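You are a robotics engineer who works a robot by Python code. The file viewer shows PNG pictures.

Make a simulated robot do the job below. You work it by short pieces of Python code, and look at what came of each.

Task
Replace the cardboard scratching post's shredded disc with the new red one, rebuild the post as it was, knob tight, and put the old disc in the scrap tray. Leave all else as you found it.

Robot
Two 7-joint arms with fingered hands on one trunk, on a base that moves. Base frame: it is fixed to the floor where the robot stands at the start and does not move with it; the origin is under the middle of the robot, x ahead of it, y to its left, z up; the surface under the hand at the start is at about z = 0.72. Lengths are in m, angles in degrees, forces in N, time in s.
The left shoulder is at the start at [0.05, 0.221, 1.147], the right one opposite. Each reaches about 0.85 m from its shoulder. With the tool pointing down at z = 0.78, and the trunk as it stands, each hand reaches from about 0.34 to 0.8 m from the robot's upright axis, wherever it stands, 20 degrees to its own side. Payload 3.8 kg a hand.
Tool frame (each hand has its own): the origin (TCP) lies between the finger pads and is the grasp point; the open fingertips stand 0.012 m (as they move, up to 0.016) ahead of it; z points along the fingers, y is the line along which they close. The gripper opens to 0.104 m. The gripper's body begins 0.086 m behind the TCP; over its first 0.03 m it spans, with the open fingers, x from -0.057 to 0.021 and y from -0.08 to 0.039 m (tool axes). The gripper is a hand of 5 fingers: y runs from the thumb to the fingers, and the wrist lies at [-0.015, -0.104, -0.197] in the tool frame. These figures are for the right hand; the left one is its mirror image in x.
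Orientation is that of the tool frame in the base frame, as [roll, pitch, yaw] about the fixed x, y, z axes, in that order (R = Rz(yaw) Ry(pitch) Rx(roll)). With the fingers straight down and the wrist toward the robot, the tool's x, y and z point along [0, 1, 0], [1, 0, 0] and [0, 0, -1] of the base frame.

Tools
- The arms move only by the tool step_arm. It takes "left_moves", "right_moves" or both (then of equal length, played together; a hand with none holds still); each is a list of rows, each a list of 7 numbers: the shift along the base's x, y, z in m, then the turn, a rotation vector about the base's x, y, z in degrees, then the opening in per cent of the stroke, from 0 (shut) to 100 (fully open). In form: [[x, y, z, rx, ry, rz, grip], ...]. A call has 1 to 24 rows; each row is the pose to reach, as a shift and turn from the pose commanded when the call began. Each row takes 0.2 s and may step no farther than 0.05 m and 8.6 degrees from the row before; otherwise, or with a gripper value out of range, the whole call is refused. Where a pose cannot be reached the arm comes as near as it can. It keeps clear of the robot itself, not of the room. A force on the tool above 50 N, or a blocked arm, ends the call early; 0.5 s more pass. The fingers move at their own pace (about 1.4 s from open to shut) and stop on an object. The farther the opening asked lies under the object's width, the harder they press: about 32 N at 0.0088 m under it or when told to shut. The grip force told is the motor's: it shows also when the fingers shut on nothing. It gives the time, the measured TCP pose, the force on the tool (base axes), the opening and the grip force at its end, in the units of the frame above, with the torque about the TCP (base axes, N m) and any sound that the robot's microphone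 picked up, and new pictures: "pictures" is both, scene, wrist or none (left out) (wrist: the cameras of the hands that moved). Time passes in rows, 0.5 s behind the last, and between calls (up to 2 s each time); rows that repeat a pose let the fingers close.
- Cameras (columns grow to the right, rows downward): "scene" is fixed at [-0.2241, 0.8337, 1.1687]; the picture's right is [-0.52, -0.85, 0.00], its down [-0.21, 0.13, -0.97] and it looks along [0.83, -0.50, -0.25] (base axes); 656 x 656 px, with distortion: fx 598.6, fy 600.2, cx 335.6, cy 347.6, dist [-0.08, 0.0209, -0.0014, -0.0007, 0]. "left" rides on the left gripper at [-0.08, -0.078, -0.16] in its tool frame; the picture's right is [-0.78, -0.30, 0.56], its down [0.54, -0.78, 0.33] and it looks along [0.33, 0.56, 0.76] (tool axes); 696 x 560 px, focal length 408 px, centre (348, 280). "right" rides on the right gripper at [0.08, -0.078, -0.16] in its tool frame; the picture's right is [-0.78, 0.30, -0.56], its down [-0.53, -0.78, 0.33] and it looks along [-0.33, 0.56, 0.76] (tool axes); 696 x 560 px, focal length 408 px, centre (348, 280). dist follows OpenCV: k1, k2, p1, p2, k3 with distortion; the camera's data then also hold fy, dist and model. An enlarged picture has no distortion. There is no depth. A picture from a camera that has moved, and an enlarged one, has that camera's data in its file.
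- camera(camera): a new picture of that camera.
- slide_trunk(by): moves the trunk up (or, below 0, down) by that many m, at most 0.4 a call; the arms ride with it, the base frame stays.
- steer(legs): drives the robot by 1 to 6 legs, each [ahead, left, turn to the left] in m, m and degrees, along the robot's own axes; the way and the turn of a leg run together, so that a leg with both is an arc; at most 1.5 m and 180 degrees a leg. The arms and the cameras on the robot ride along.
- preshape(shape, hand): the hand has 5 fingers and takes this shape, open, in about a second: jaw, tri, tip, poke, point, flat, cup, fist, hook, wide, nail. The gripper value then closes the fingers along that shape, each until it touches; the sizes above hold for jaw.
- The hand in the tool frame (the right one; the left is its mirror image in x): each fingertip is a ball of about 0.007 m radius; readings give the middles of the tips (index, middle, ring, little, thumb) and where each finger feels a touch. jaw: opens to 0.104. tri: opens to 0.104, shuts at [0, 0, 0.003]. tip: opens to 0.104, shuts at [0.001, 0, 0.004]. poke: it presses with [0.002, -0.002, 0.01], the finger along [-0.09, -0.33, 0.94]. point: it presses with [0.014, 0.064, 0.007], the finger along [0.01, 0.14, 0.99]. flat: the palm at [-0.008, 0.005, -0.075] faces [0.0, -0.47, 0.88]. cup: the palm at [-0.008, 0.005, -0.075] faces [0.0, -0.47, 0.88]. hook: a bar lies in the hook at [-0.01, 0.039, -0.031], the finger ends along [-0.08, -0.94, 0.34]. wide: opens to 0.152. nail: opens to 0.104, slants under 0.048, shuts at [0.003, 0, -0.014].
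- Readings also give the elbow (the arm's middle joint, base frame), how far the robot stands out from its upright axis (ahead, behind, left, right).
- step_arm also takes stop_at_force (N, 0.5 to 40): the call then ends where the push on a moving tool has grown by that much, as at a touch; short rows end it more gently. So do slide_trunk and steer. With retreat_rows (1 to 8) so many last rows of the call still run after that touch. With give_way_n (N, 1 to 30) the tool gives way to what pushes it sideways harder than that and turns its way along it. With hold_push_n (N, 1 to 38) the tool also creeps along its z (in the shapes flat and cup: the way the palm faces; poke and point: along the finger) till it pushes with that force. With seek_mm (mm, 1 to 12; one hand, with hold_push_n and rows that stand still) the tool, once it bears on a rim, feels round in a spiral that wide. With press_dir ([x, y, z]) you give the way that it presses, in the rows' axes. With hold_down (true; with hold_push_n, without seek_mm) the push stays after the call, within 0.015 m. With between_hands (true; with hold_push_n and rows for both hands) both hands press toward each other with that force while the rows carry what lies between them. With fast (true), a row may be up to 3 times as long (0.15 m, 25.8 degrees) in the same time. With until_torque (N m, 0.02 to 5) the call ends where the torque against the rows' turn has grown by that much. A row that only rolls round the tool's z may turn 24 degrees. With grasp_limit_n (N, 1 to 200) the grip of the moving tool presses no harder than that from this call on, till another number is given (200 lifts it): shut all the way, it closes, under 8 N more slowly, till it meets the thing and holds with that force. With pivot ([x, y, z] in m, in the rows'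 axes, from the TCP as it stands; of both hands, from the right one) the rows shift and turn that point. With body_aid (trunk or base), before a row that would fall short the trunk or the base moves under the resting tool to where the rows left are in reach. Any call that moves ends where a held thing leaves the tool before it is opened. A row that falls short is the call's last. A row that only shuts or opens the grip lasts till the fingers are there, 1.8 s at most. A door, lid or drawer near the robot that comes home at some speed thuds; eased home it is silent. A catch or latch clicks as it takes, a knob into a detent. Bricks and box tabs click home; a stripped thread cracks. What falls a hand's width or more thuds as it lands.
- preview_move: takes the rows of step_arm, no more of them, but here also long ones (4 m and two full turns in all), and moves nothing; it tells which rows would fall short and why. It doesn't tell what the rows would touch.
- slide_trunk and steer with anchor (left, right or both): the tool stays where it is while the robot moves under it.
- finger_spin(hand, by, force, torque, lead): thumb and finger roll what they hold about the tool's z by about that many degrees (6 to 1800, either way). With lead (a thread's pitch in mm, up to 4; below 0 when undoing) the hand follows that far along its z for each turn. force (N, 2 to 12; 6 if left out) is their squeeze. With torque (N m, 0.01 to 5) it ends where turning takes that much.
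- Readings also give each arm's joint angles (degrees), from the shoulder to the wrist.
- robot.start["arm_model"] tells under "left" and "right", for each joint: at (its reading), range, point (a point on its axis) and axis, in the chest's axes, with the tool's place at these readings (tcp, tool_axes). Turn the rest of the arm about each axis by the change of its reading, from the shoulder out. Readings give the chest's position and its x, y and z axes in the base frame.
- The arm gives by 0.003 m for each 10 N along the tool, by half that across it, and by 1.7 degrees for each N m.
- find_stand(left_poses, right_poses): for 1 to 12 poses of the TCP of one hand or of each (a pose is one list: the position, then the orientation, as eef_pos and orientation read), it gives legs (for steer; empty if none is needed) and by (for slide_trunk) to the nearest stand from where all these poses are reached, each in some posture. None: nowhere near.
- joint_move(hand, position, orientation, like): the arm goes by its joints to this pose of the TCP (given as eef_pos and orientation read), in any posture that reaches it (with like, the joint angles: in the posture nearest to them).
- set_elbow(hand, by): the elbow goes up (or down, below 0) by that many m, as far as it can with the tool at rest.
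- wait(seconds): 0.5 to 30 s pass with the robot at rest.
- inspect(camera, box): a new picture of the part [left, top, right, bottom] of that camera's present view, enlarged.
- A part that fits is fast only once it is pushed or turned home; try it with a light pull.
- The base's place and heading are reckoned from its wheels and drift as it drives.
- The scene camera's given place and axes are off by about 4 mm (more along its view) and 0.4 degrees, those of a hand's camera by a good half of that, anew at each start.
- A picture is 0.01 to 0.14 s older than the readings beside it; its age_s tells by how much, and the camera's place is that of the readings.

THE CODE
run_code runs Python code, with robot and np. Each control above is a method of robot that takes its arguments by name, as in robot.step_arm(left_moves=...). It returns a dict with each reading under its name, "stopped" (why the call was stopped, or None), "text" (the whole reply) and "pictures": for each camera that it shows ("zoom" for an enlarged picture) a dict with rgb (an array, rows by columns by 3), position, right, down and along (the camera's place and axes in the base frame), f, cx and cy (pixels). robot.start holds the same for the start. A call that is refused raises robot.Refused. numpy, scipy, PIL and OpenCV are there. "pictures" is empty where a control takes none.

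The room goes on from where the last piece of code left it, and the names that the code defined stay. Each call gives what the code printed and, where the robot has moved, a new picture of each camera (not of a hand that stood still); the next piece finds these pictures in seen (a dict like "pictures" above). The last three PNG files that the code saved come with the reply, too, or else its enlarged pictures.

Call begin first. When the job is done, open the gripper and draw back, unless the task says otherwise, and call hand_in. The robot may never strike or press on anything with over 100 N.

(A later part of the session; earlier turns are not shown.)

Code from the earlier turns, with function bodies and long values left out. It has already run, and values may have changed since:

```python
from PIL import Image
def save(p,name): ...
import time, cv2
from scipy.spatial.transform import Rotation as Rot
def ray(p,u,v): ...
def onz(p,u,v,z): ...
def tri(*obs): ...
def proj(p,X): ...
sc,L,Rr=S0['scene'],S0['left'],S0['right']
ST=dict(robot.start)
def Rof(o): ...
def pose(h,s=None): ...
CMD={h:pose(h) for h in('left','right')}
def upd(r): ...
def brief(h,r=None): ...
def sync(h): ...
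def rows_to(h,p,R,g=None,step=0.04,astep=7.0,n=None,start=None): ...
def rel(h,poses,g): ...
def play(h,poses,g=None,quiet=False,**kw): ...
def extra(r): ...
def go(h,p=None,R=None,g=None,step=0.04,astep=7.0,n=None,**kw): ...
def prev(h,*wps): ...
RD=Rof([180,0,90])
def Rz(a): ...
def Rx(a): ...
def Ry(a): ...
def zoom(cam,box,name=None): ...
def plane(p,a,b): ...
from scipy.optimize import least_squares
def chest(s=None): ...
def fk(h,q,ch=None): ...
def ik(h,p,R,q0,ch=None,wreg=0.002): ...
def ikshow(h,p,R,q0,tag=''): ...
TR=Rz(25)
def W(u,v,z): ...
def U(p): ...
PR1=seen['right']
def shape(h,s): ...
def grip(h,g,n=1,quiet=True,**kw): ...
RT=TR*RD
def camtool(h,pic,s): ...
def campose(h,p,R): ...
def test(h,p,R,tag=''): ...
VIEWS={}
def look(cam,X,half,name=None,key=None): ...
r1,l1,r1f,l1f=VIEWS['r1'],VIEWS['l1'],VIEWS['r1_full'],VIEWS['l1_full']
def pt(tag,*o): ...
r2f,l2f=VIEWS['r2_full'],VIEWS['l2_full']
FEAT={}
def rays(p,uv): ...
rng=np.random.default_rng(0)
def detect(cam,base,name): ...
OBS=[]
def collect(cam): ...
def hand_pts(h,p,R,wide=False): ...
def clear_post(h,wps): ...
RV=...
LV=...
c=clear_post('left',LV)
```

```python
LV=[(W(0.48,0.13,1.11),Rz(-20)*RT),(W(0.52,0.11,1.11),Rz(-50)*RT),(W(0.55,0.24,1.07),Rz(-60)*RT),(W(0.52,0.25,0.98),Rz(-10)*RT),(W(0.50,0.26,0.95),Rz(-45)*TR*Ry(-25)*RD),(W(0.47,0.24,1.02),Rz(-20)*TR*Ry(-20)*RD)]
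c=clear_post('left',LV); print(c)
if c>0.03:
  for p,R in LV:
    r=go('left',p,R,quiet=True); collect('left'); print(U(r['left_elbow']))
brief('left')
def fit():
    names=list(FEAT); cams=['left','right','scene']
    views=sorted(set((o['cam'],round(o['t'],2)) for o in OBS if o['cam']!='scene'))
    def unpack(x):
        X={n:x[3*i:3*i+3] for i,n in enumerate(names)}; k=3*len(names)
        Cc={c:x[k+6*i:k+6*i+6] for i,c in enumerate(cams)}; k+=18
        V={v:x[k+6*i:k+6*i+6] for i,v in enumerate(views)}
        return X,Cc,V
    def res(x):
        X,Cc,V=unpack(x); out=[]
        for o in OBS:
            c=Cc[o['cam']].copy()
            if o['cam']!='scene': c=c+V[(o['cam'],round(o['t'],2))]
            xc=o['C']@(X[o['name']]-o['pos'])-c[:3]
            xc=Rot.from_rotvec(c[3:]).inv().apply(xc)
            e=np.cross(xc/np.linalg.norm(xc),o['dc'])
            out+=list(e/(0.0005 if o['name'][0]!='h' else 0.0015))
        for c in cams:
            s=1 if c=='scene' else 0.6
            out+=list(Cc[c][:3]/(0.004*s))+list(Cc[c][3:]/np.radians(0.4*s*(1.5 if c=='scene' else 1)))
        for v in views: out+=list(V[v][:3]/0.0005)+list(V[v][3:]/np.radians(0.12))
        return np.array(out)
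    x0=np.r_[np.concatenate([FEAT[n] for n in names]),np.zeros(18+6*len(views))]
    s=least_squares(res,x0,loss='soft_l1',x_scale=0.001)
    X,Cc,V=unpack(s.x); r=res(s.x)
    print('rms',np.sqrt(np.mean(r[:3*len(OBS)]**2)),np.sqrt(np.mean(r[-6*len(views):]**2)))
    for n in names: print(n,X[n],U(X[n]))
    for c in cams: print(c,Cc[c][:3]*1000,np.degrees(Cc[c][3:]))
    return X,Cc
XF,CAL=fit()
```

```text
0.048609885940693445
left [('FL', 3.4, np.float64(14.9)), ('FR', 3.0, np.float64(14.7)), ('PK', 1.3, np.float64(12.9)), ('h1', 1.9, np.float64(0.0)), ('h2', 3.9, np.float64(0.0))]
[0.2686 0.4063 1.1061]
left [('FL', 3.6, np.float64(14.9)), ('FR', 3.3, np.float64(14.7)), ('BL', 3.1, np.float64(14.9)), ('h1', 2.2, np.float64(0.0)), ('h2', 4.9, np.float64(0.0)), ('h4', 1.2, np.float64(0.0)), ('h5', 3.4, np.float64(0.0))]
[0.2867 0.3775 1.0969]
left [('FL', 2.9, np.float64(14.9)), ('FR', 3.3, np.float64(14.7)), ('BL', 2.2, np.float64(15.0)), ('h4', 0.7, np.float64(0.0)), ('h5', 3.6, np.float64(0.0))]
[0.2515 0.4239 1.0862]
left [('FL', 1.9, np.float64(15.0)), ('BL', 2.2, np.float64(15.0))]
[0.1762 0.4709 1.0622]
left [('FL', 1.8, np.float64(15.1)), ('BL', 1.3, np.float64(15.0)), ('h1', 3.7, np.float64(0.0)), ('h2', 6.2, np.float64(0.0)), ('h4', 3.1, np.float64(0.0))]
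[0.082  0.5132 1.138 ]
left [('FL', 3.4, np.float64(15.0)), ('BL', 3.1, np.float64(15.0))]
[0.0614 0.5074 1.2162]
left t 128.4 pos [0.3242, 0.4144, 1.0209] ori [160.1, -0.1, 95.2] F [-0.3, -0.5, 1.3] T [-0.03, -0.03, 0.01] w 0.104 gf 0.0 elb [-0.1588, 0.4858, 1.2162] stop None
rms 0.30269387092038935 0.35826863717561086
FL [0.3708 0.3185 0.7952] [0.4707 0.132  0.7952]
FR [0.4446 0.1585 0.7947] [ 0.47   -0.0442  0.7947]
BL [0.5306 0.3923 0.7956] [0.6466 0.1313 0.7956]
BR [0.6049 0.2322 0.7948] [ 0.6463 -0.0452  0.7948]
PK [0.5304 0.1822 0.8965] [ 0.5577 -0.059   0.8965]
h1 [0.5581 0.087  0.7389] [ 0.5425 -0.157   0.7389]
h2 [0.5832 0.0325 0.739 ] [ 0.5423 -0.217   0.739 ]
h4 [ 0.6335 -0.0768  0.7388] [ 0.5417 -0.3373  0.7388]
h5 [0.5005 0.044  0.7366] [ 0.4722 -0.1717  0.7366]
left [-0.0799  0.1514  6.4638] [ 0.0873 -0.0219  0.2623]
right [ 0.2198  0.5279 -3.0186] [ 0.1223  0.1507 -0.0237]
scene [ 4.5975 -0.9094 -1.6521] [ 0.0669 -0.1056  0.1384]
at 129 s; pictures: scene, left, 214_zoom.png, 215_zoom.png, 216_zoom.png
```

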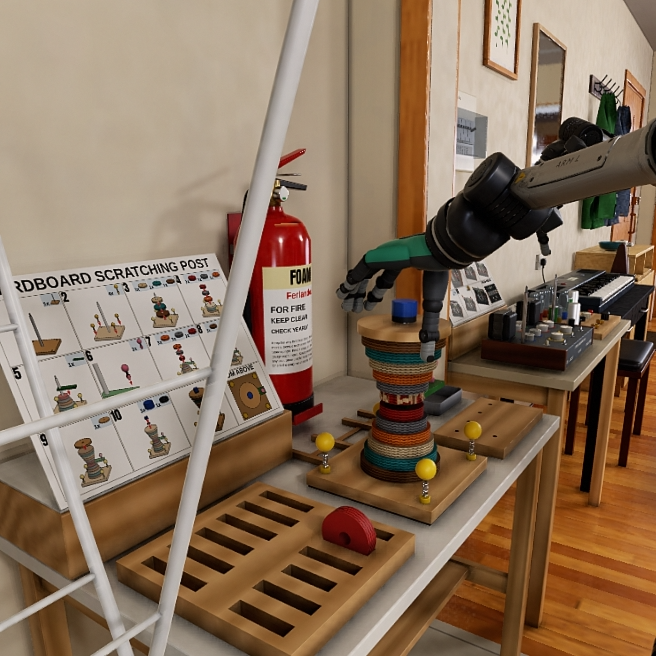

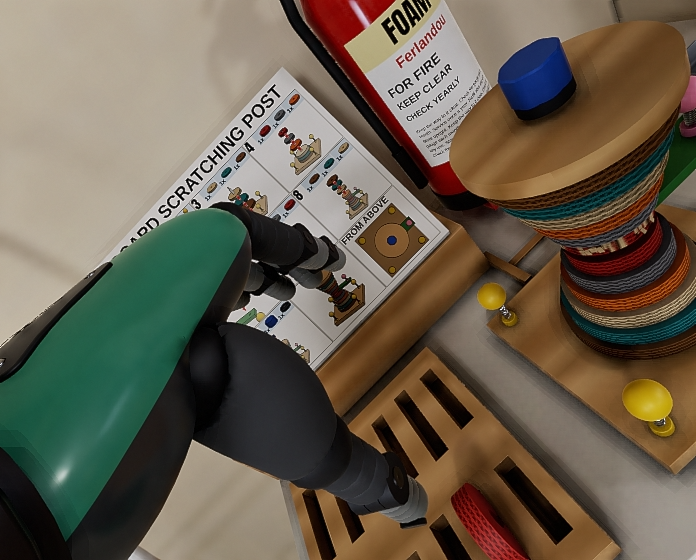

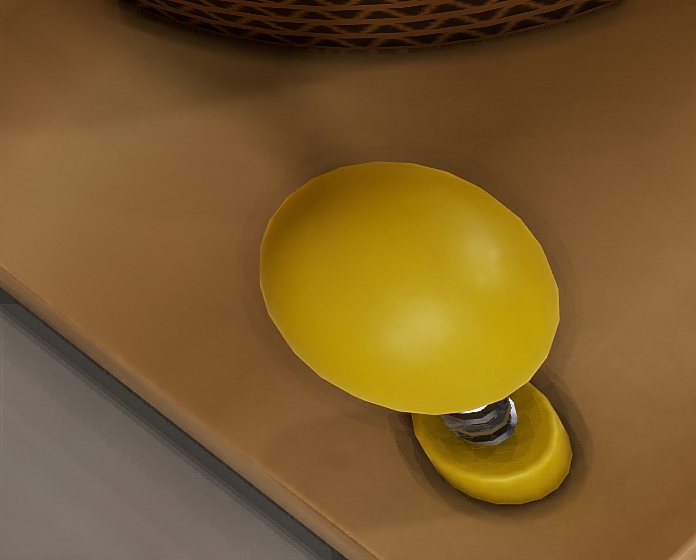

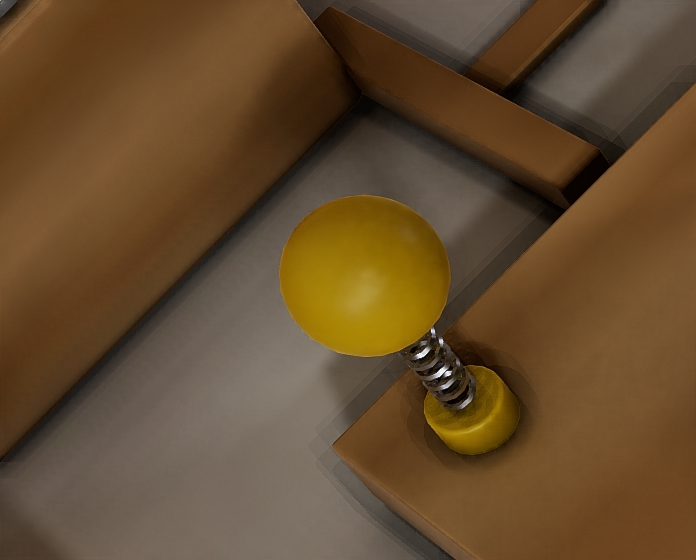

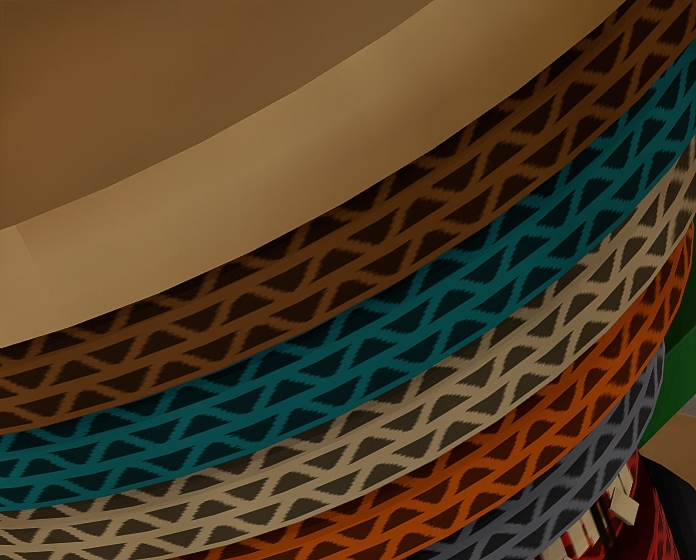

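```python
FEAT.update({k:v.copy() for k,v in XF.items()})
def fix(p,cam):
    if p.get('fixed'): return p
    q=dict(p); Cm=np.array([p['right'],p['down'],p['along']],float); c=CAL[cam]
    q['position']=np.array(p['position'])+Cm.T@c[:3]
    C2=Rot.from_rotvec(c[3:]).as_matrix().T@Cm
    q['right'],q['down'],q['along']=C2; q['fixed']=True; return q
def cam(c): return fix(robot.camera(camera=c)['pictures'][c],c)
def look(c,X,half,name=None):
    base=cam(c); u,v=proj(base,np.array(X))[0]
    H,Wd=base['rgb'].shape[:2]; hx=half; hy=half*H/Wd
    u=np.clip(u,hx,Wd-hx); v=np.clip(v,hy,H-hy)
    return fix(zoom(c,[u-hx,v-hy,u+hx,v+hy],name),c)
AX=np.mean([FEAT[k] for k in('FL','FR','BL','BR')],0)[:2]; print(AX,U([*AX,0]))
def circ(c,r,n=90,R=None):
    a=np.linspace(0,2*np.pi,n); P=np.stack([r*np.cos(a),r*np.sin(a),0*a],1)
    if R is not None: P=R.apply(P)
    return np.array(c)+P
def draw(p,curves,name,col=(0,255,0),dots=()):
    im=np.ascontiguousarray(np.asarray(p['rgb']).astype('uint8')).copy()
    for c in curves:
        uv=proj(p,c)
        for a in uv:
            if np.all(np.abs(a)<5000): cv2.circle(im,(int(round(a[0]-.5)),int(round(a[1]-.5))),1,col,-1)
    for d in dots:
        a=proj(p,d)[0]; cv2.drawMarker(im,(int(a[0]),int(a[1])),(255,0,255),cv2.MARKER_CROSS,12,1)
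    Image.fromarray(im).save(name)
for k in list(VIEWS): VIEWS[k]=fix(VIEWS[k],'left' if k[0]=='l' else 'right')
scf=fix(sc,'scene')
pt('knob',(VIEWS['r1'],404,105),(VIEWS['l1'],236,46),(VIEWS['l2'],277,155))
r2f=VIEWS['r2_full']
o,n=plane(r2f,(172,0),(162,155))
for uv in[(305,0),(260,200),(215,380),(160,650)]:
    o2,d=ray(scf,*uv); t=((o-o2)@n)/(d@n); print(uv,U(o2+t*d))
# stack heights from the first scene enlargement
zs=dict(position=sc['position'],right=sc['right'],down=sc['down'],along=sc['along'],f=3551.8,cx=-85.6,cy=372.8); zs=fix(zs,'scene')
def rim(p,ul,ur,vside,vfront):
    # silhouette columns give the radius, the front row gives the height
    out=[]
    for u in(ul,ur):
        o,d=ray(p,u,vside); dn=d[:2]/np.linalg.norm(d[:2]); w=AX-o[:2]; out.append(dn[0]*w[1]-dn[1]*w[0])
    r=(out[1]-out[0])/2; off=(out[0]+out[1])/2
    zz=[]
    for v in vfront:
        o,d=ray(p,(ul+ur)/2,v); t=(np.linalg.norm(AX-o[:2])-abs(r))/np.linalg.norm(d[:2]); zz.append(round(float(o[2]+t*d[2]),4))
    return round(2*abs(r),4),round(off,4),zz
for nme,a in dict(knob=(246,401,130,[110,192]),washer=(248,396,200,[230]),plate=(42,600,250,[283,341]),brown=(68,571,340,[405]),teal=(90,544,405,[470]),beige=(111,518,470,[531]),orange=(134,493,535,[593]),grey=(156,467,600,[652])).items(): print(nme,rim(zs,*a))
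```

```text
[0.4877 0.2754] [0.5584 0.0435 0.    ]
knob [0.4877 0.2745 1.0152] uvz [0.558  0.0427 1.0152] [0.0002, 0.0002, 0.0003]
(305, 0) [0.3353 0.5908 1.2647]
(260, 200) [0.3737 0.5839 1.1681]
(215, 380) [0.4195 0.5816 1.0534]
(160, 650) [0.5335 0.5624 0.7669]
knob (np.float64(0.0395), np.float64(0.0001), [1.015, 0.9941])
washer (np.float64(0.0379), np.float64(0.0001), [0.9841])
plate (np.float64(0.1431), np.float64(-0.0004), [0.9822, 0.9679])
brown (np.float64(0.1299), np.float64(-0.0001), [0.9503])
teal (np.float64(0.1178), np.float64(-0.0002), [0.9322])
beige (np.float64(0.1062), np.float64(-0.0003), [0.9148])
orange (np.float64(0.0941), np.float64(-0.0), [0.8968])
grey (np.float64(0.0819), np.float64(-0.0001), [0.8791])
at 129 s; pictures: none, as the robot has not moved
```

```python
r=go('left',W(0.52,0.29,1.12),Rz(-20)*RT); print(U(r['left_elbow']))
shape('right','tri')
r=go('right',[*AX,1.07],Rz(10)*RT,g=70); print(r['right_joint angles'],U(r['right_elbow']))
REF={}
REF['scene_base']=zoom('scene',[300,400,500,540]); REF['scene_post']=zoom('scene',[350,285,460,395]); REF['scene_mid']=zoom('scene',[350,350,470,470])
look('right',[*AX,1.02],110,'a.png'); look('scene',[*AX,1.03],70,'b.png')
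```

```text
left joints allow a turn about the tool's z of: [110.0, -120.0]
left t 132.7 pos [0.3487, 0.4815, 1.1208] ori [-179.7, -0.1, 95.0] F [-0.1, -0.7, -0.4] T [0.03, -0.02, -0.02] w 0.104 gf 0.0 elb [-0.0852, 0.4672, 1.304] stop None
[0.1202 0.4594 1.304 ]
right joints allow a turn about the tool's z of: [90.0, -110.0]
right t 135.8 pos [0.4883, 0.2754, 1.0698] ori [-180.0, 0.0, 124.9] F [0.7, 0.3, -0.2] T [0.01, 0.01, -0.03] w 0.0724 gf 0.1 elb [0.421, -0.1163, 1.1912] stop None
[103.7, 17.7, -78.8, 88.4, 63.4, -84.7, 59.6] [ 0.3324 -0.2833  1.1912]
at 136 s; pictures: scene, right, left, a.png, b.png
```

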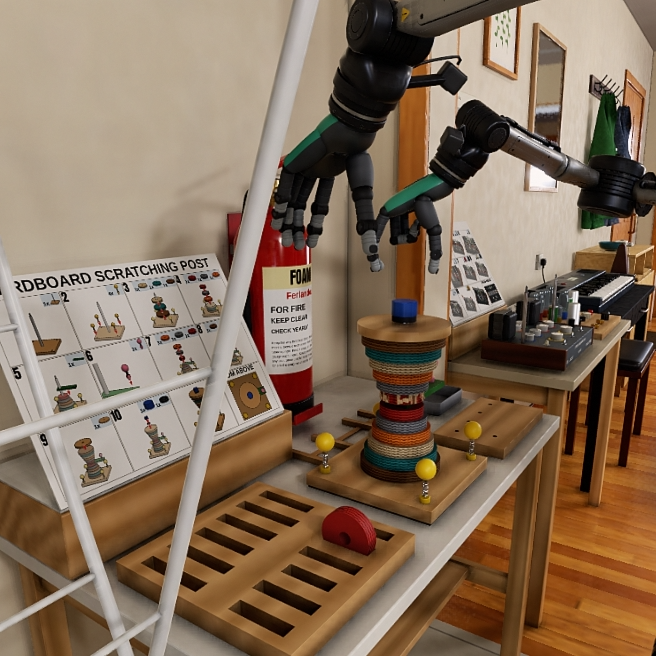

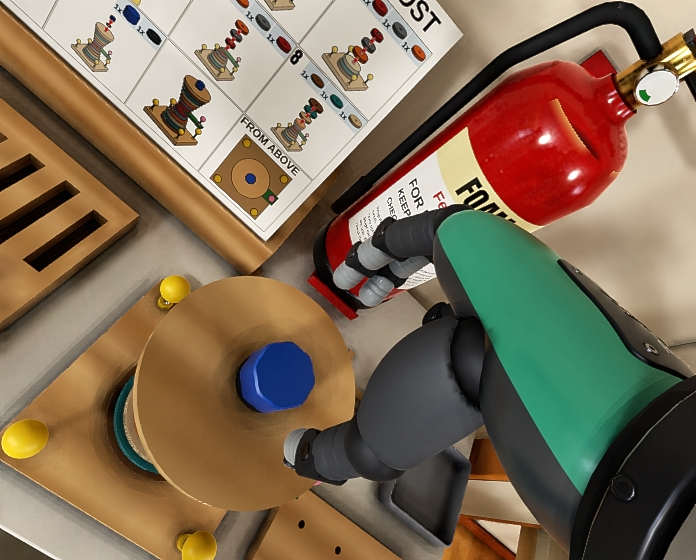

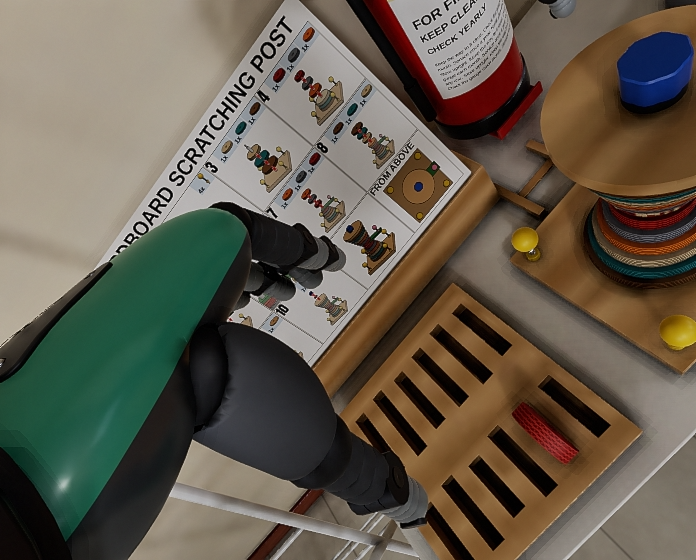

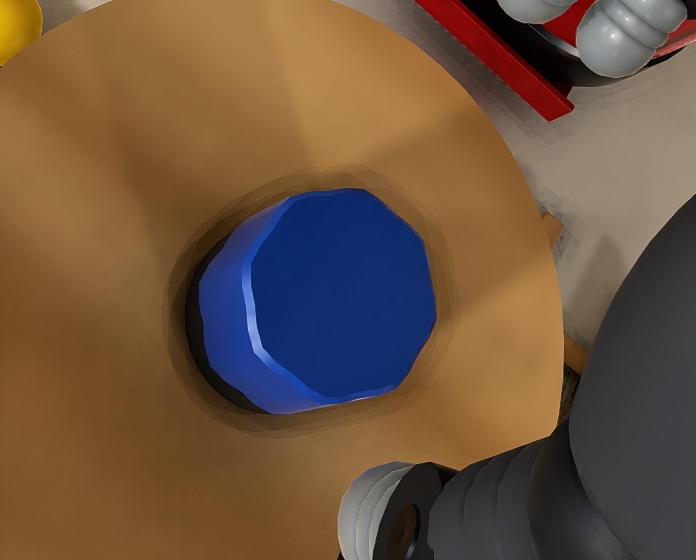

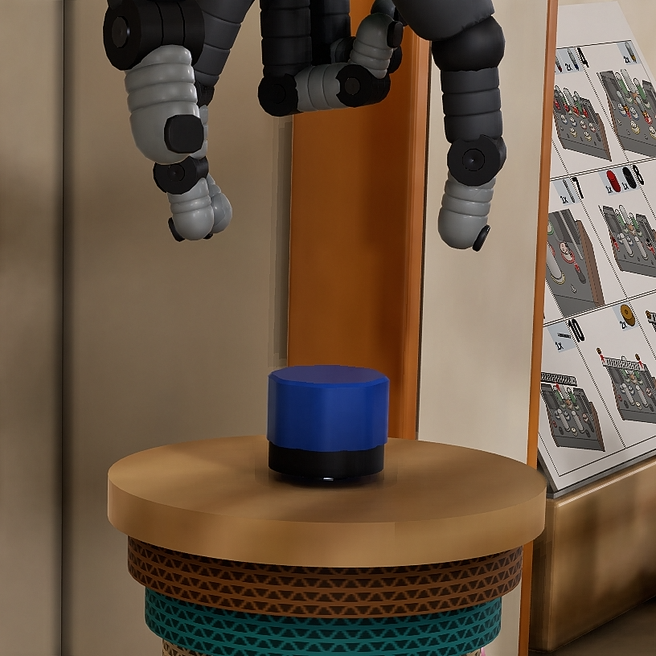

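```python
r=go('right',[*AX,1.008],g=60,step=0.02,stop_at_force=6)
r=grip('right',20,3,quiet=False)
print(r['right_fingertips'])
look('scene',[*AX,1.0],55,'a.png')
for i in range(3):
    r=go('right',R=Rz(3)*CMD['right'][1],n=2,until_torque=0.5)
zoom('scene',[300,400,500,540],'b.png')
```

```text
right joints allow a turn about the tool's z of: [90.0, -110.0]
right t 138.8 pos [0.4884, 0.2758, 1.0076] ori [-179.9, 0.0, 125.0] F [-1.2, 0.6, -0.9] T [0.01, 0.05, -0.01] w 0.0619 gf 0.1 elb [0.4232, -0.1233, 1.1646] stop None
left_mean force: [0.08, 0.08, -0.06]
right_mean force: [-0.47, 0.17, 0.19]
right_touch: [[0.0079, 0.017, 0.0038], [-0.0085, 0.0176, 0.0045], -, -, [0.0001, -0.0199, 0.0031]]
right joints allow a turn about the tool's z of: [90.0, -110.0]
right t 140.7 pos [0.488, 0.2754, 1.0093] ori [-179.9, 0.0, 125.1] F [-2.7, 0.1, -0.5] T [0.04, 0.04, 0.05] w 0.0251 gf 20.7 elb [0.4232, -0.1233, 1.1646] stop None
[[0.0096, 0.0216, 0.0045], [-0.0092, 0.0222, 0.0041], [-0.0242, -0.0075, -0.0633], [-0.0357, -0.0066, -0.0683], [0.0001, -0.0257, 0.0041]]
right_touch: [[0.0072, 0.0172, 0.0042], [-0.0071, 0.0171, 0.0039], -, -, [0.0005, -0.0207, 0.0026]]
right joints allow a turn about the tool's z of: [100.0, -110.0]
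right t 141.5 pos [0.4895, 0.2775, 1.0088] ori [-179.8, 0.2, 127.6] F [0.0, -0.5, -0.1] T [0.01, 0.03, -0.06] w 0.0277 gf 26.7 elb [0.4242, -0.1217, 1.1609] stop None
right_touch: [[0.0072, 0.0162, 0.0039], [-0.0083, 0.0171, 0.0036], -, -, [0.0014, -0.0208, 0.0028]]
right joints allow a turn about the tool's z of: [100.0, -110.0]
right t 142.2 pos [0.4895, 0.2778, 1.0087] ori [-179.6, 0.1, 130.5] F [0.9, -0.2, 0.2] T [-0.03, 0.05, -0.19] w 0.0274 gf 24.2 elb [0.4248, -0.1294, 1.1628] stop None
right_touch: [[0.0076, 0.0172, 0.0038], [-0.0073, 0.0159, 0.0041], -, -, [0.0022, -0.0206, 0.0033]]
right joints allow a turn about the tool's z of: [100.0, -110.0]
right t 143.5 pos [0.49, 0.2773, 1.0088] ori [-179.9, 0.1, 133.3] F [0.8, -1.1, -0.5] T [-0.04, -0.01, -0.35] w 0.0275 gf 23.6 elb [0.4278, -0.131, 1.1584] stop None
at 144 s; pictures: scene, right, a.png, b.png
```

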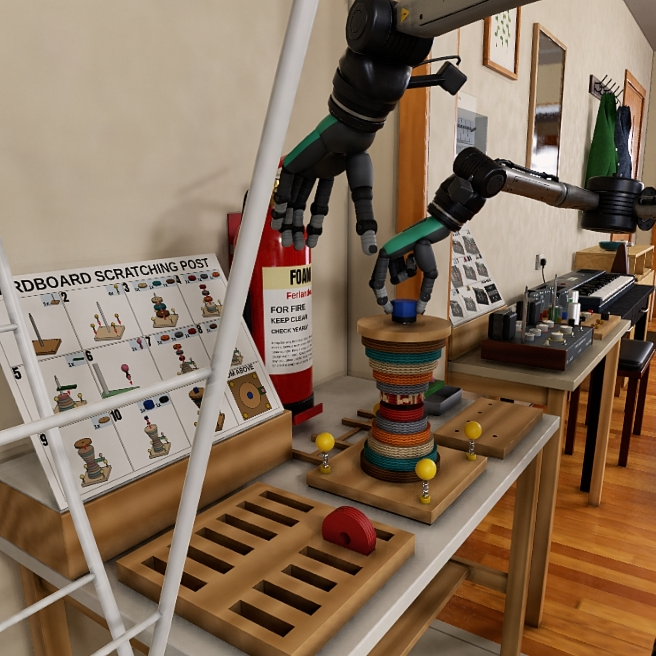

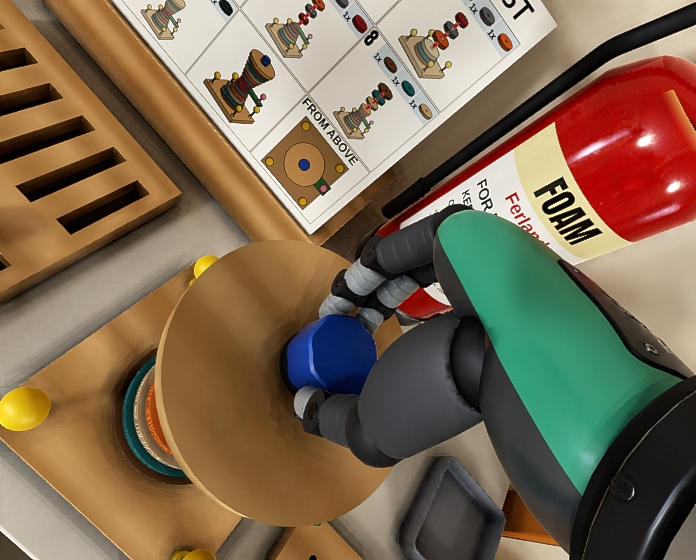

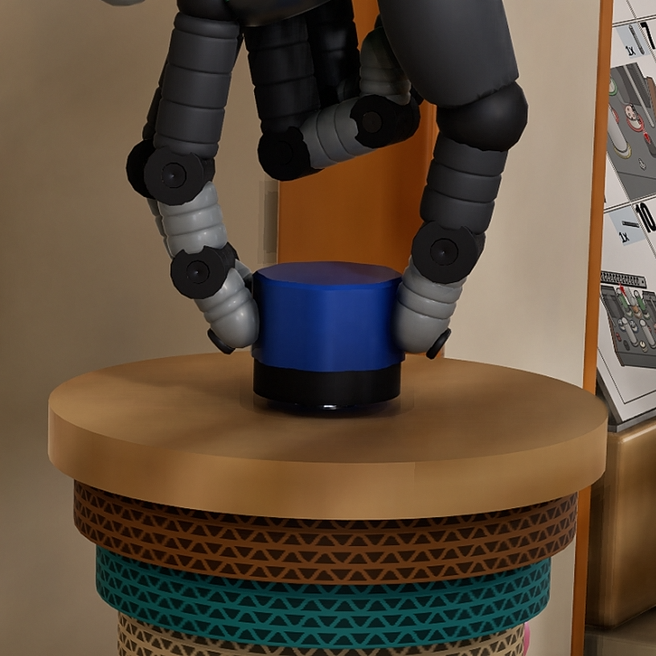

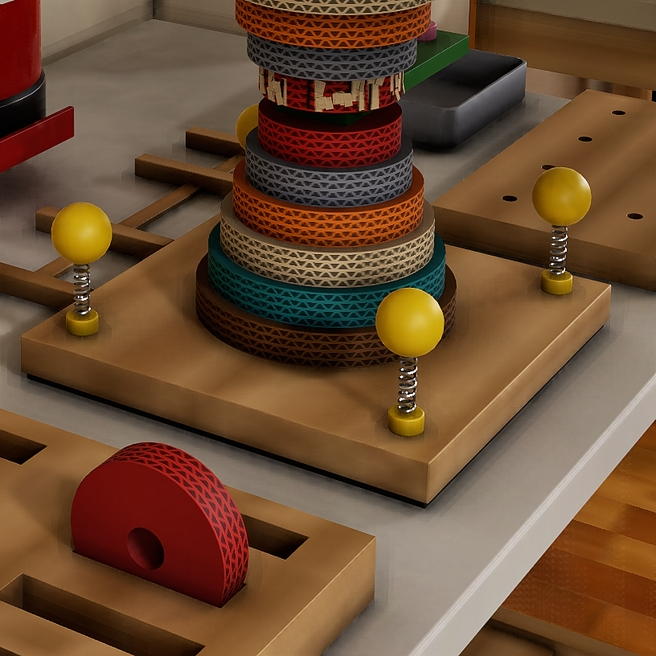

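```python
def basecheck(c='scene',names=('FL','FR','BL')):
    b=robot.camera(camera=c)['pictures'][c]; out={}
    for nme in names:
        d=detect(c,b,nme)
        if d is None: continue
        Cm=np.array([b['right'],b['down'],b['along']]); f=fix(b,c); C2=np.array([f['right'],f['down'],f['along']])
        dd=C2.T@(Cm@d[0]); X=f['position']+dd*(FEAT[nme][2]-f['position'][2])/dd[2]
        out[nme]=(U(X-FEAT[nme])[:2]*1000).round(1).tolist()
    print('base shift mm (u,v):',out); return out
basecheck()
r=grip('right',12,2,quiet=False)
for i in range(4):
    r=go('right',R=Rz(3)*CMD['right'][1],n=2,until_torque=0.5,quiet=True); brief('right')
basecheck()
look('scene',[*AX,1.0],55,'a.png'); look('right',[*AX,1.02],110,'b.png');
```

```text
base shift mm (u,v): {'FL': [0.7, 0.0], 'FR': [-0.3, -0.1], 'BL': [-0.3, -0.0]}
left_mean force: [-0.17, 0.18, -0.31]
right_mean force: [0.66, -1.19, 0.09]
right_touch: [[0.0071, 0.0165, 0.0043], [-0.0069, 0.0175, 0.0038], -, -, [0.0027, -0.0207, 0.0033]]
right joints allow a turn about the tool's z of: [100.0, -110.0]
right t 144.1 pos [0.4897, 0.2774, 1.0088] ori [-179.9, 0.1, 133.3] F [1.1, -1.8, -0.3] T [-0.03, 0.01, -0.43] w 0.0265 gf 32.1 elb [0.4278, -0.131, 1.1584] stop None
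right t 145.0 pos [0.4897, 0.2773, 1.0089] ori [-179.8, 0.2, 135.9] F [0.8, -2.6, -0.6] T [0.0, -0.03, -0.5] w 0.0264 gf 31.5 elb [0.426, -0.1335, 1.1607] stop None
right t 145.7 pos [0.4892, 0.2778, 1.0089] ori [-179.8, 0.1, 138.8] F [-0.7, -1.3, -1.0] T [0.0, 0.04, -0.49] w 0.0258 gf 32.2 elb [0.4281, -0.1379, 1.1649] stop None
right t 146.4 pos [0.4867, 0.2773, 1.0092] ori [-180.0, 0.2, 142.3] F [-3.3, -0.6, -2.0] T [0.05, -0.07, -0.38] w 0.024 gf 32.4 elb [0.4273, -0.1399, 1.1588] stop None
right t 147.2 pos [0.4867, 0.2774, 1.0092] ori [179.9, 0.1, 145.4] F [-4.4, 0.3, 0.2] T [-0.01, 0.01, -0.39] w 0.0239 gf 32.0 elb [0.4254, -0.1413, 1.1565] stop None
base shift mm (u,v): {'FL': [0.7, -0.0], 'FR': [-0.5, -0.1], 'BL': [-0.3, -0.0]}
at 147 s; pictures: scene, right, a.png, b.png
```

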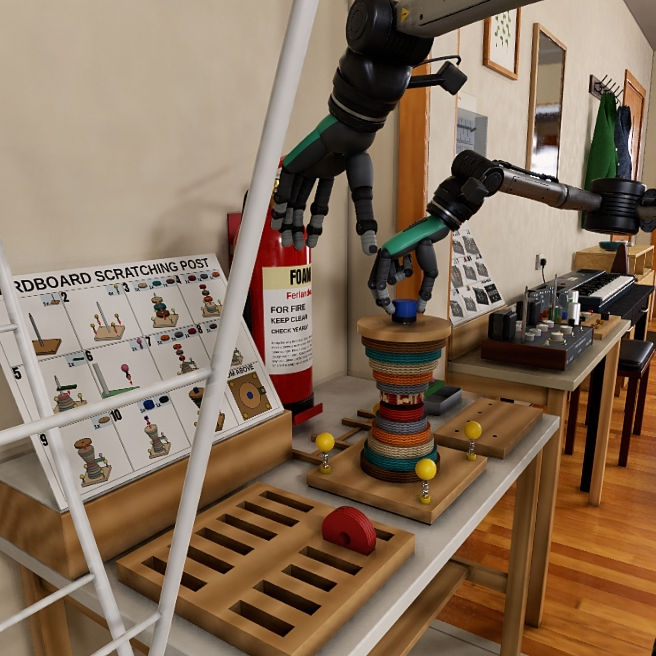

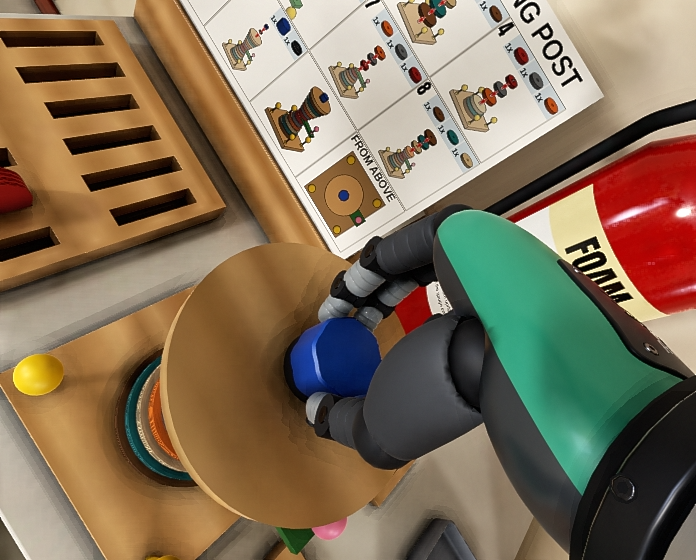

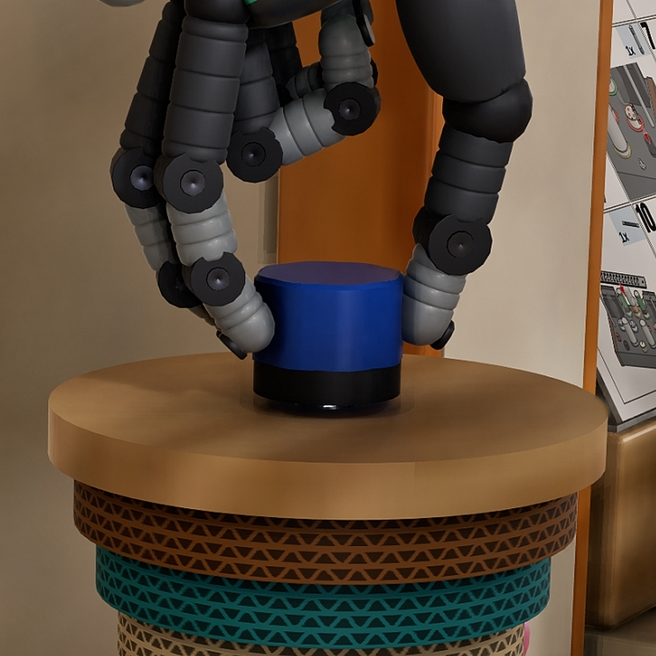

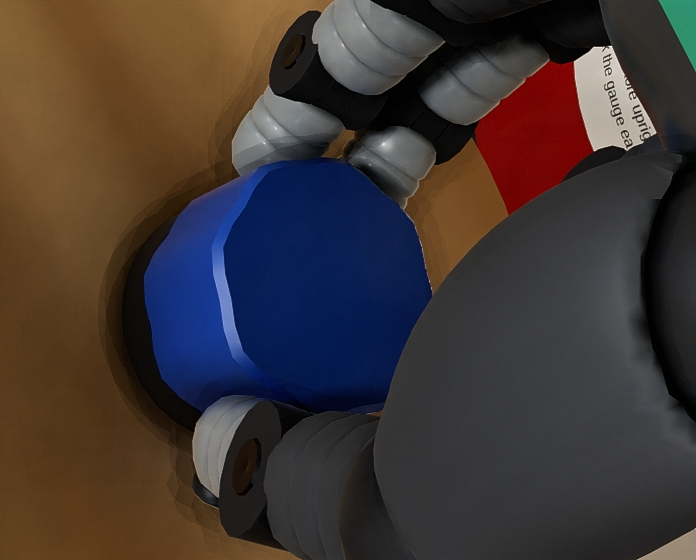

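```python
def ortho(p,c,half,N=400):
    g=(np.arange(N)+.5)/N*2*half-half
    vv,uu=np.meshgrid(-g,-g)   # up = +u, left = +v
    P=np.array(c)+TR.apply(np.stack([uu.ravel(),vv.ravel(),0*uu.ravel()],1))
    uv=proj(p,P).astype('float32')-0.5
    return cv2.remap(np.asarray(p['rgb']).astype('uint8'),uv[:,0].reshape(N,N),uv[:,1].reshape(N,N),cv2.INTER_LINEAR)
def bright(im,g=0.6): return (255*(im/255.)**g).astype('uint8')
zr=look('right',[*AX,1.01],70); zl=look('left',[*AX,1.01],60)
ims=[ortho(p,[*AX,1.0152],0.026) for p in(VIEWS['r1'],VIEWS['l2'],zr,zl)]
Image.fromarray(bright(np.vstack([np.hstack(ims[:2]),np.hstack(ims[2:])]))).save('a.png')
```

```text
at 147 s; pictures: a.png
```

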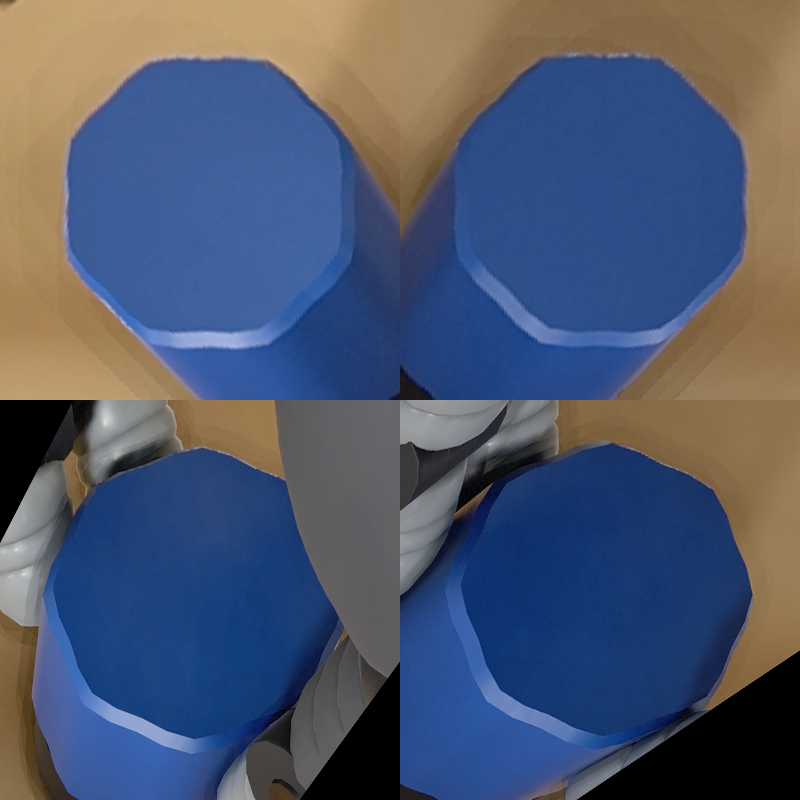

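```python
KA=21.
for i in range(6):
    r=go('right',R=Rz(10)*CMD['right'][1],n=3,until_torque=0.5,quiet=True); brief('right'); KA+=10
basecheck()
zr=look('right',[*AX,1.01],70); zl=look('left',[*AX,1.01],60)
Image.fromarray(bright(np.hstack([ortho(p,[*AX,1.0152],0.026) for p in(zr,zl)]))).save('b.png')
look('scene',[*AX,1.0],55,'a.png');
```

```text
right t 148.0 pos [0.4866, 0.277, 1.0092] ori [179.9, 0.0, 155.4] F [-4.1, -1.2, -1.2] T [-0.05, 0.02, -0.32] w 0.0239 gf 32.1 elb [0.4276, -0.1477, 1.1539] stop None
right t 148.9 pos [0.4868, 0.2769, 1.0085] ori [180.0, 0.0, 165.5] F [-4.4, -1.5, 0.1] T [-0.02, -0.01, -0.22] w 0.0239 gf 31.8 elb [0.4304, -0.15, 1.1421] stop None
right t 150.1 pos [0.4868, 0.2766, 1.0086] ori [179.9, 0.2, 175.7] F [-4.0, -2.0, -0.3] T [-0.02, 0.05, -0.16] w 0.0238 gf 32.0 elb [0.4311, -0.1441, 1.1409] stop None
right t 150.9 pos [0.4867, 0.2764, 1.0086] ori [179.9, 0.3, -174.3] F [-2.2, -1.0, -0.5] T [-0.08, -0.02, -0.1] w 0.0241 gf 32.3 elb [0.4289, -0.1374, 1.1344] stop None
right t 152.0 pos [0.4873, 0.276, 1.0078] ori [179.9, 0.4, -164.2] F [-4.3, -2.8, -0.3] T [-0.03, 0.02, -0.09] w 0.0241 gf 32.3 elb [0.4247, -0.1262, 1.1322] stop None
right t 152.9 pos [0.4874, 0.2763, 1.0079] ori [179.9, 0.4, -154.4] F [-4.2, -1.0, -0.7] T [-0.06, -0.02, -0.08] w 0.0248 gf 32.0 elb [0.4201, -0.1084, 1.1287] stop None
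base shift mm (u,v): {'FL': [0.7, 0.0], 'FR': [-0.2, -0.6], 'BL': [-0.3, -0.1]}
at 153 s; pictures: scene, right, b.png, a.png
```

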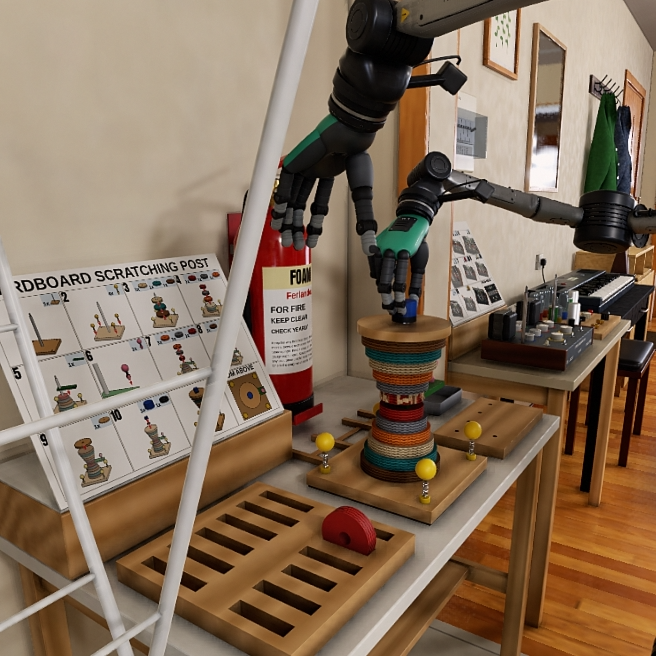

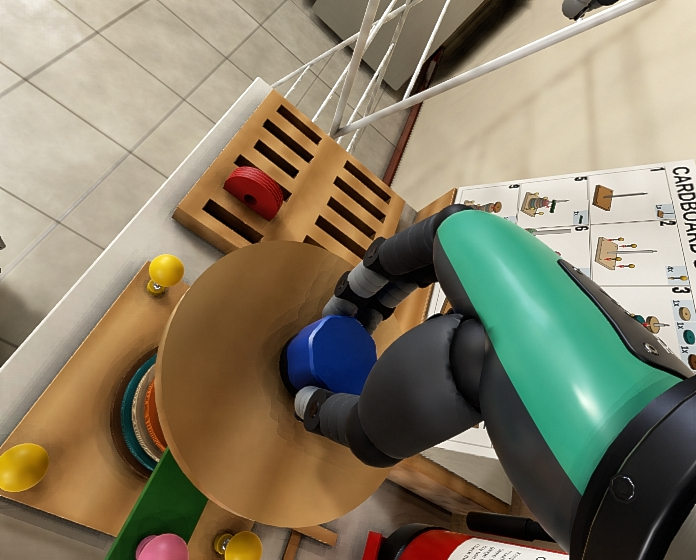

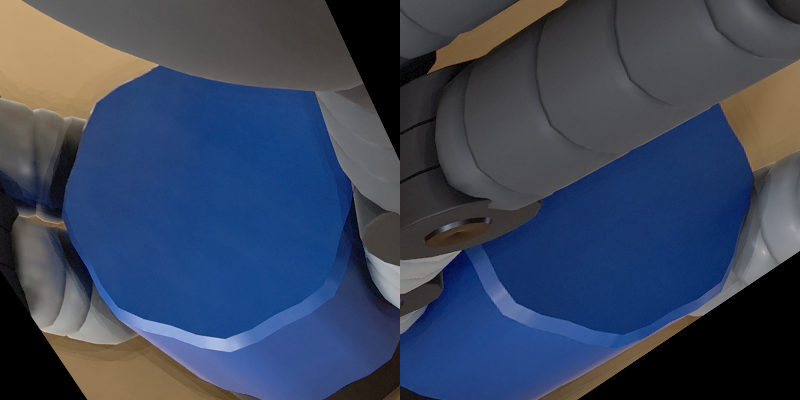

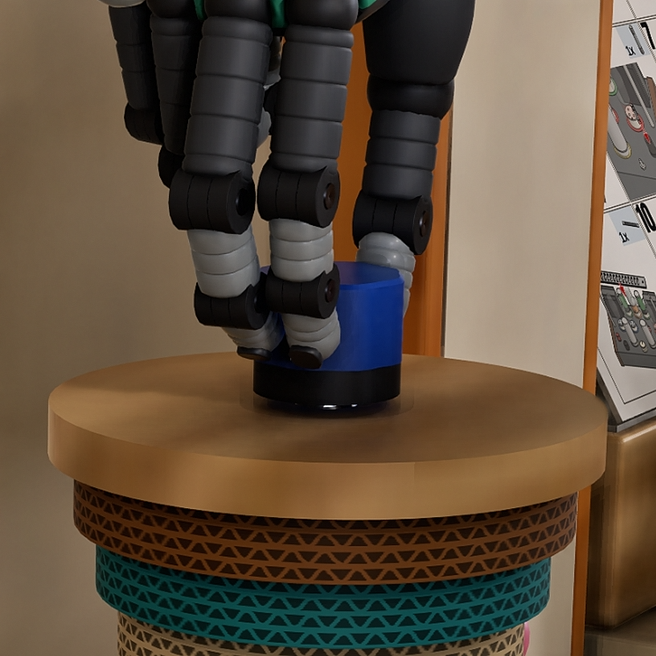

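```python
def hold(h,n=3,**kw):
    r=play(h,[CMD[h]]*n,quiet=True,**kw); return r
def meanF(h,r): return np.array(r.get(h+'_mean force',r[h+'_wrist_force']))
KZ=1.008
def unscrew_stroke(a0=1,a1=91):
    global KA
    grip('right',55,2)
    go('right',[*AX,KZ],Rz(a0)*RT,quiet=True,astep=12)
    r=grip('right',15,3,grasp_limit_n=12); f0=meanF('right',r)
    r=go('right',[*AX,KZ+0.0004],Rz(a1)*RT,quiet=True,astep=8,until_torque=0.4); KA+=a1-a0
    t=r['right_torque']; r=hold('right'); f1=meanF('right',r); z1=r['right_eef_pos'][2]
    go('right',[*AX,KZ+0.0022],quiet=True,n=2); r=hold('right'); f2=meanF('right',r)
    print('KA',KA,'F grip',f0,'F end',f1,'Tz',t[2],'F pull',f2,'z',z1,r['right_eef_pos'][2],'w',r['right_grip_width'],r['right_finger_force'],[l for l in extra(r) if 'sound' in l or 'hear' in l])
    return f2[2]
for i in range(3):
    f=unscrew_stroke()
    if f>-1.5: break
basecheck()
look('scene',[*AX,1.0],55,'a.png');
```

```text
KA 171.0 F grip [ 0.28  0.05 -0.03] F end [-2.29  0.26  0.39] Tz -0.04 F pull [-2.7   0.67 -2.57] z 1.0083 1.0086 w 0.0331 12.2 []
KA 261.0 F grip [-0.28 -0.13  0.2 ] F end [-3.53 -1.89  0.23] Tz -0.04 F pull [-3.76 -0.81 -3.16] z 1.0088 1.0092 w 0.0327 11.7 []
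KA 351.0 F grip [-0.66 -0.09  0.17] F end [-1.4  -1.05 -0.05] Tz -0.05 F pull [-3.17 -0.19 -1.84] z 1.0085 1.0087 w 0.0313 12.0 []
base shift mm (u,v): {'FL': [0.8, -0.0], 'FR': [-0.2, -0.3], 'BL': [-0.2, -0.0]}
at 187 s; pictures: scene, right, a.png
```

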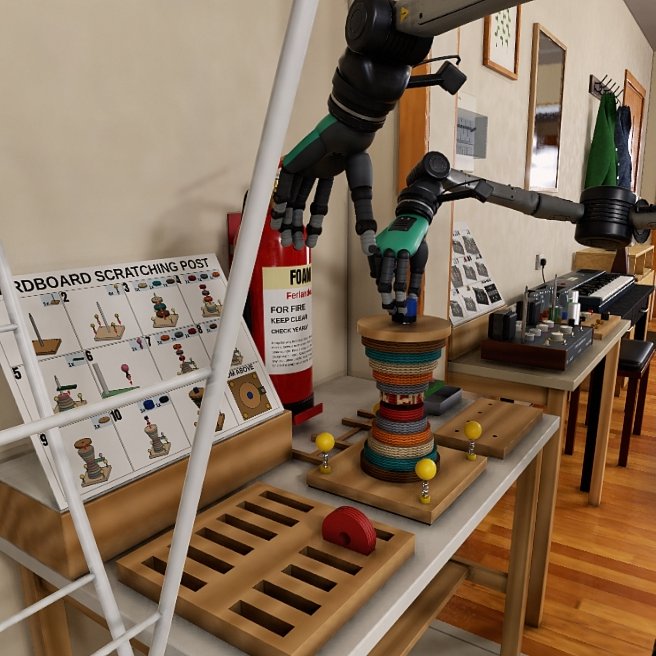

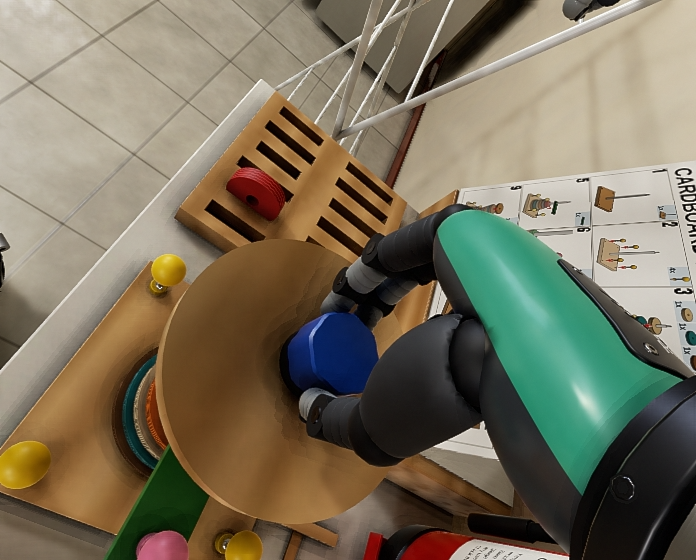

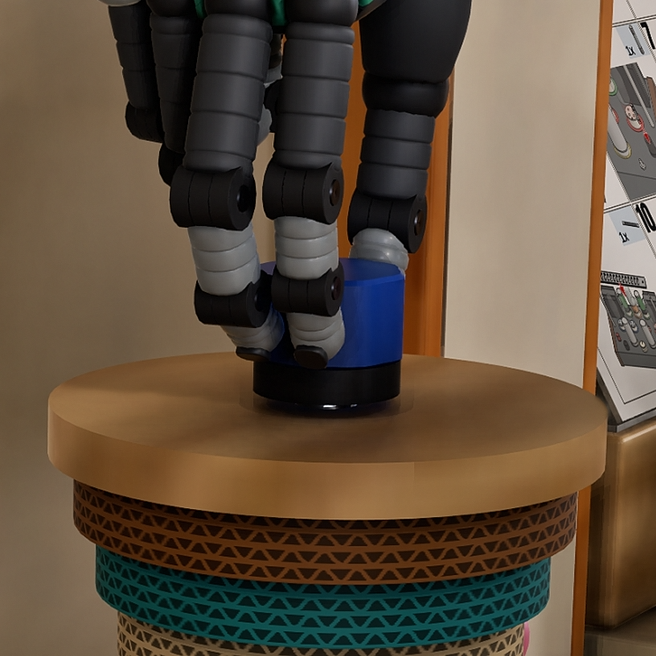

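```python
KZ=1.009
for i in range(6):
    f=unscrew_stroke(); KZ+=0.00033
    if f>-1.2: break
basecheck()
look('scene',[*AX,1.0],55,'a.png');
```

```text
KA 441.0 F grip [-0.81 -0.27  0.12] F end [-2.18 -1.2   0.43] Tz -0.02 F pull [-4.54 -2.   -3.17] z 1.0092 1.0097 w 0.0327 11.8 []
KA 531.0 F grip [-0.26 -0.03  0.1 ] F end [-1.48 -1.39 -0.04] Tz -0.01 F pull [-2.6  -0.42 -0.13] z 1.0099 1.0099 w 0.0327 12.0 []
base shift mm (u,v): {'FL': [0.8, 0.0], 'FR': [-0.3, 0.3], 'BL': [-0.2, -0.0]}
at 209 s; pictures: scene, a.png
```

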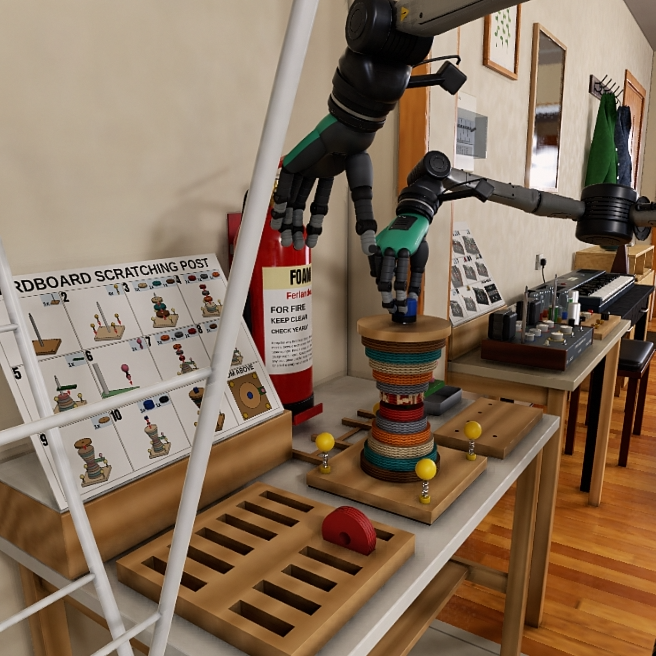

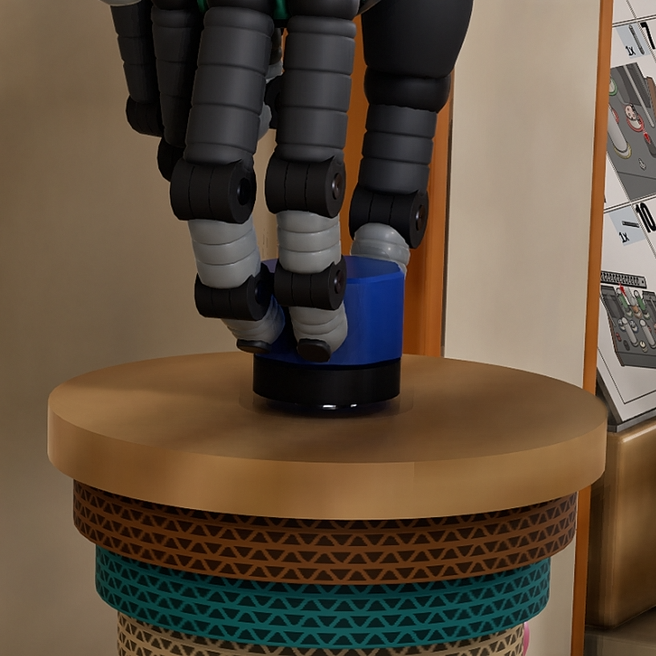

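```python
for i in range(2):
    go('right',CMD['right'][0]+[0,0,0.001],quiet=True,n=1); r=hold('right'); print(meanF('right',r),r['right_eef_pos'],CMD['right'][0])
    if meanF('right',r)[2]<-2.5: break
look('scene',[*AX,1.0],55,'a.png');
```

```text
[-3.15 -0.03 -2.91] [0.4888, 0.2754, 1.0103] [0.4877 0.2754 1.0125]
at 210 s; pictures: scene, a.png
```

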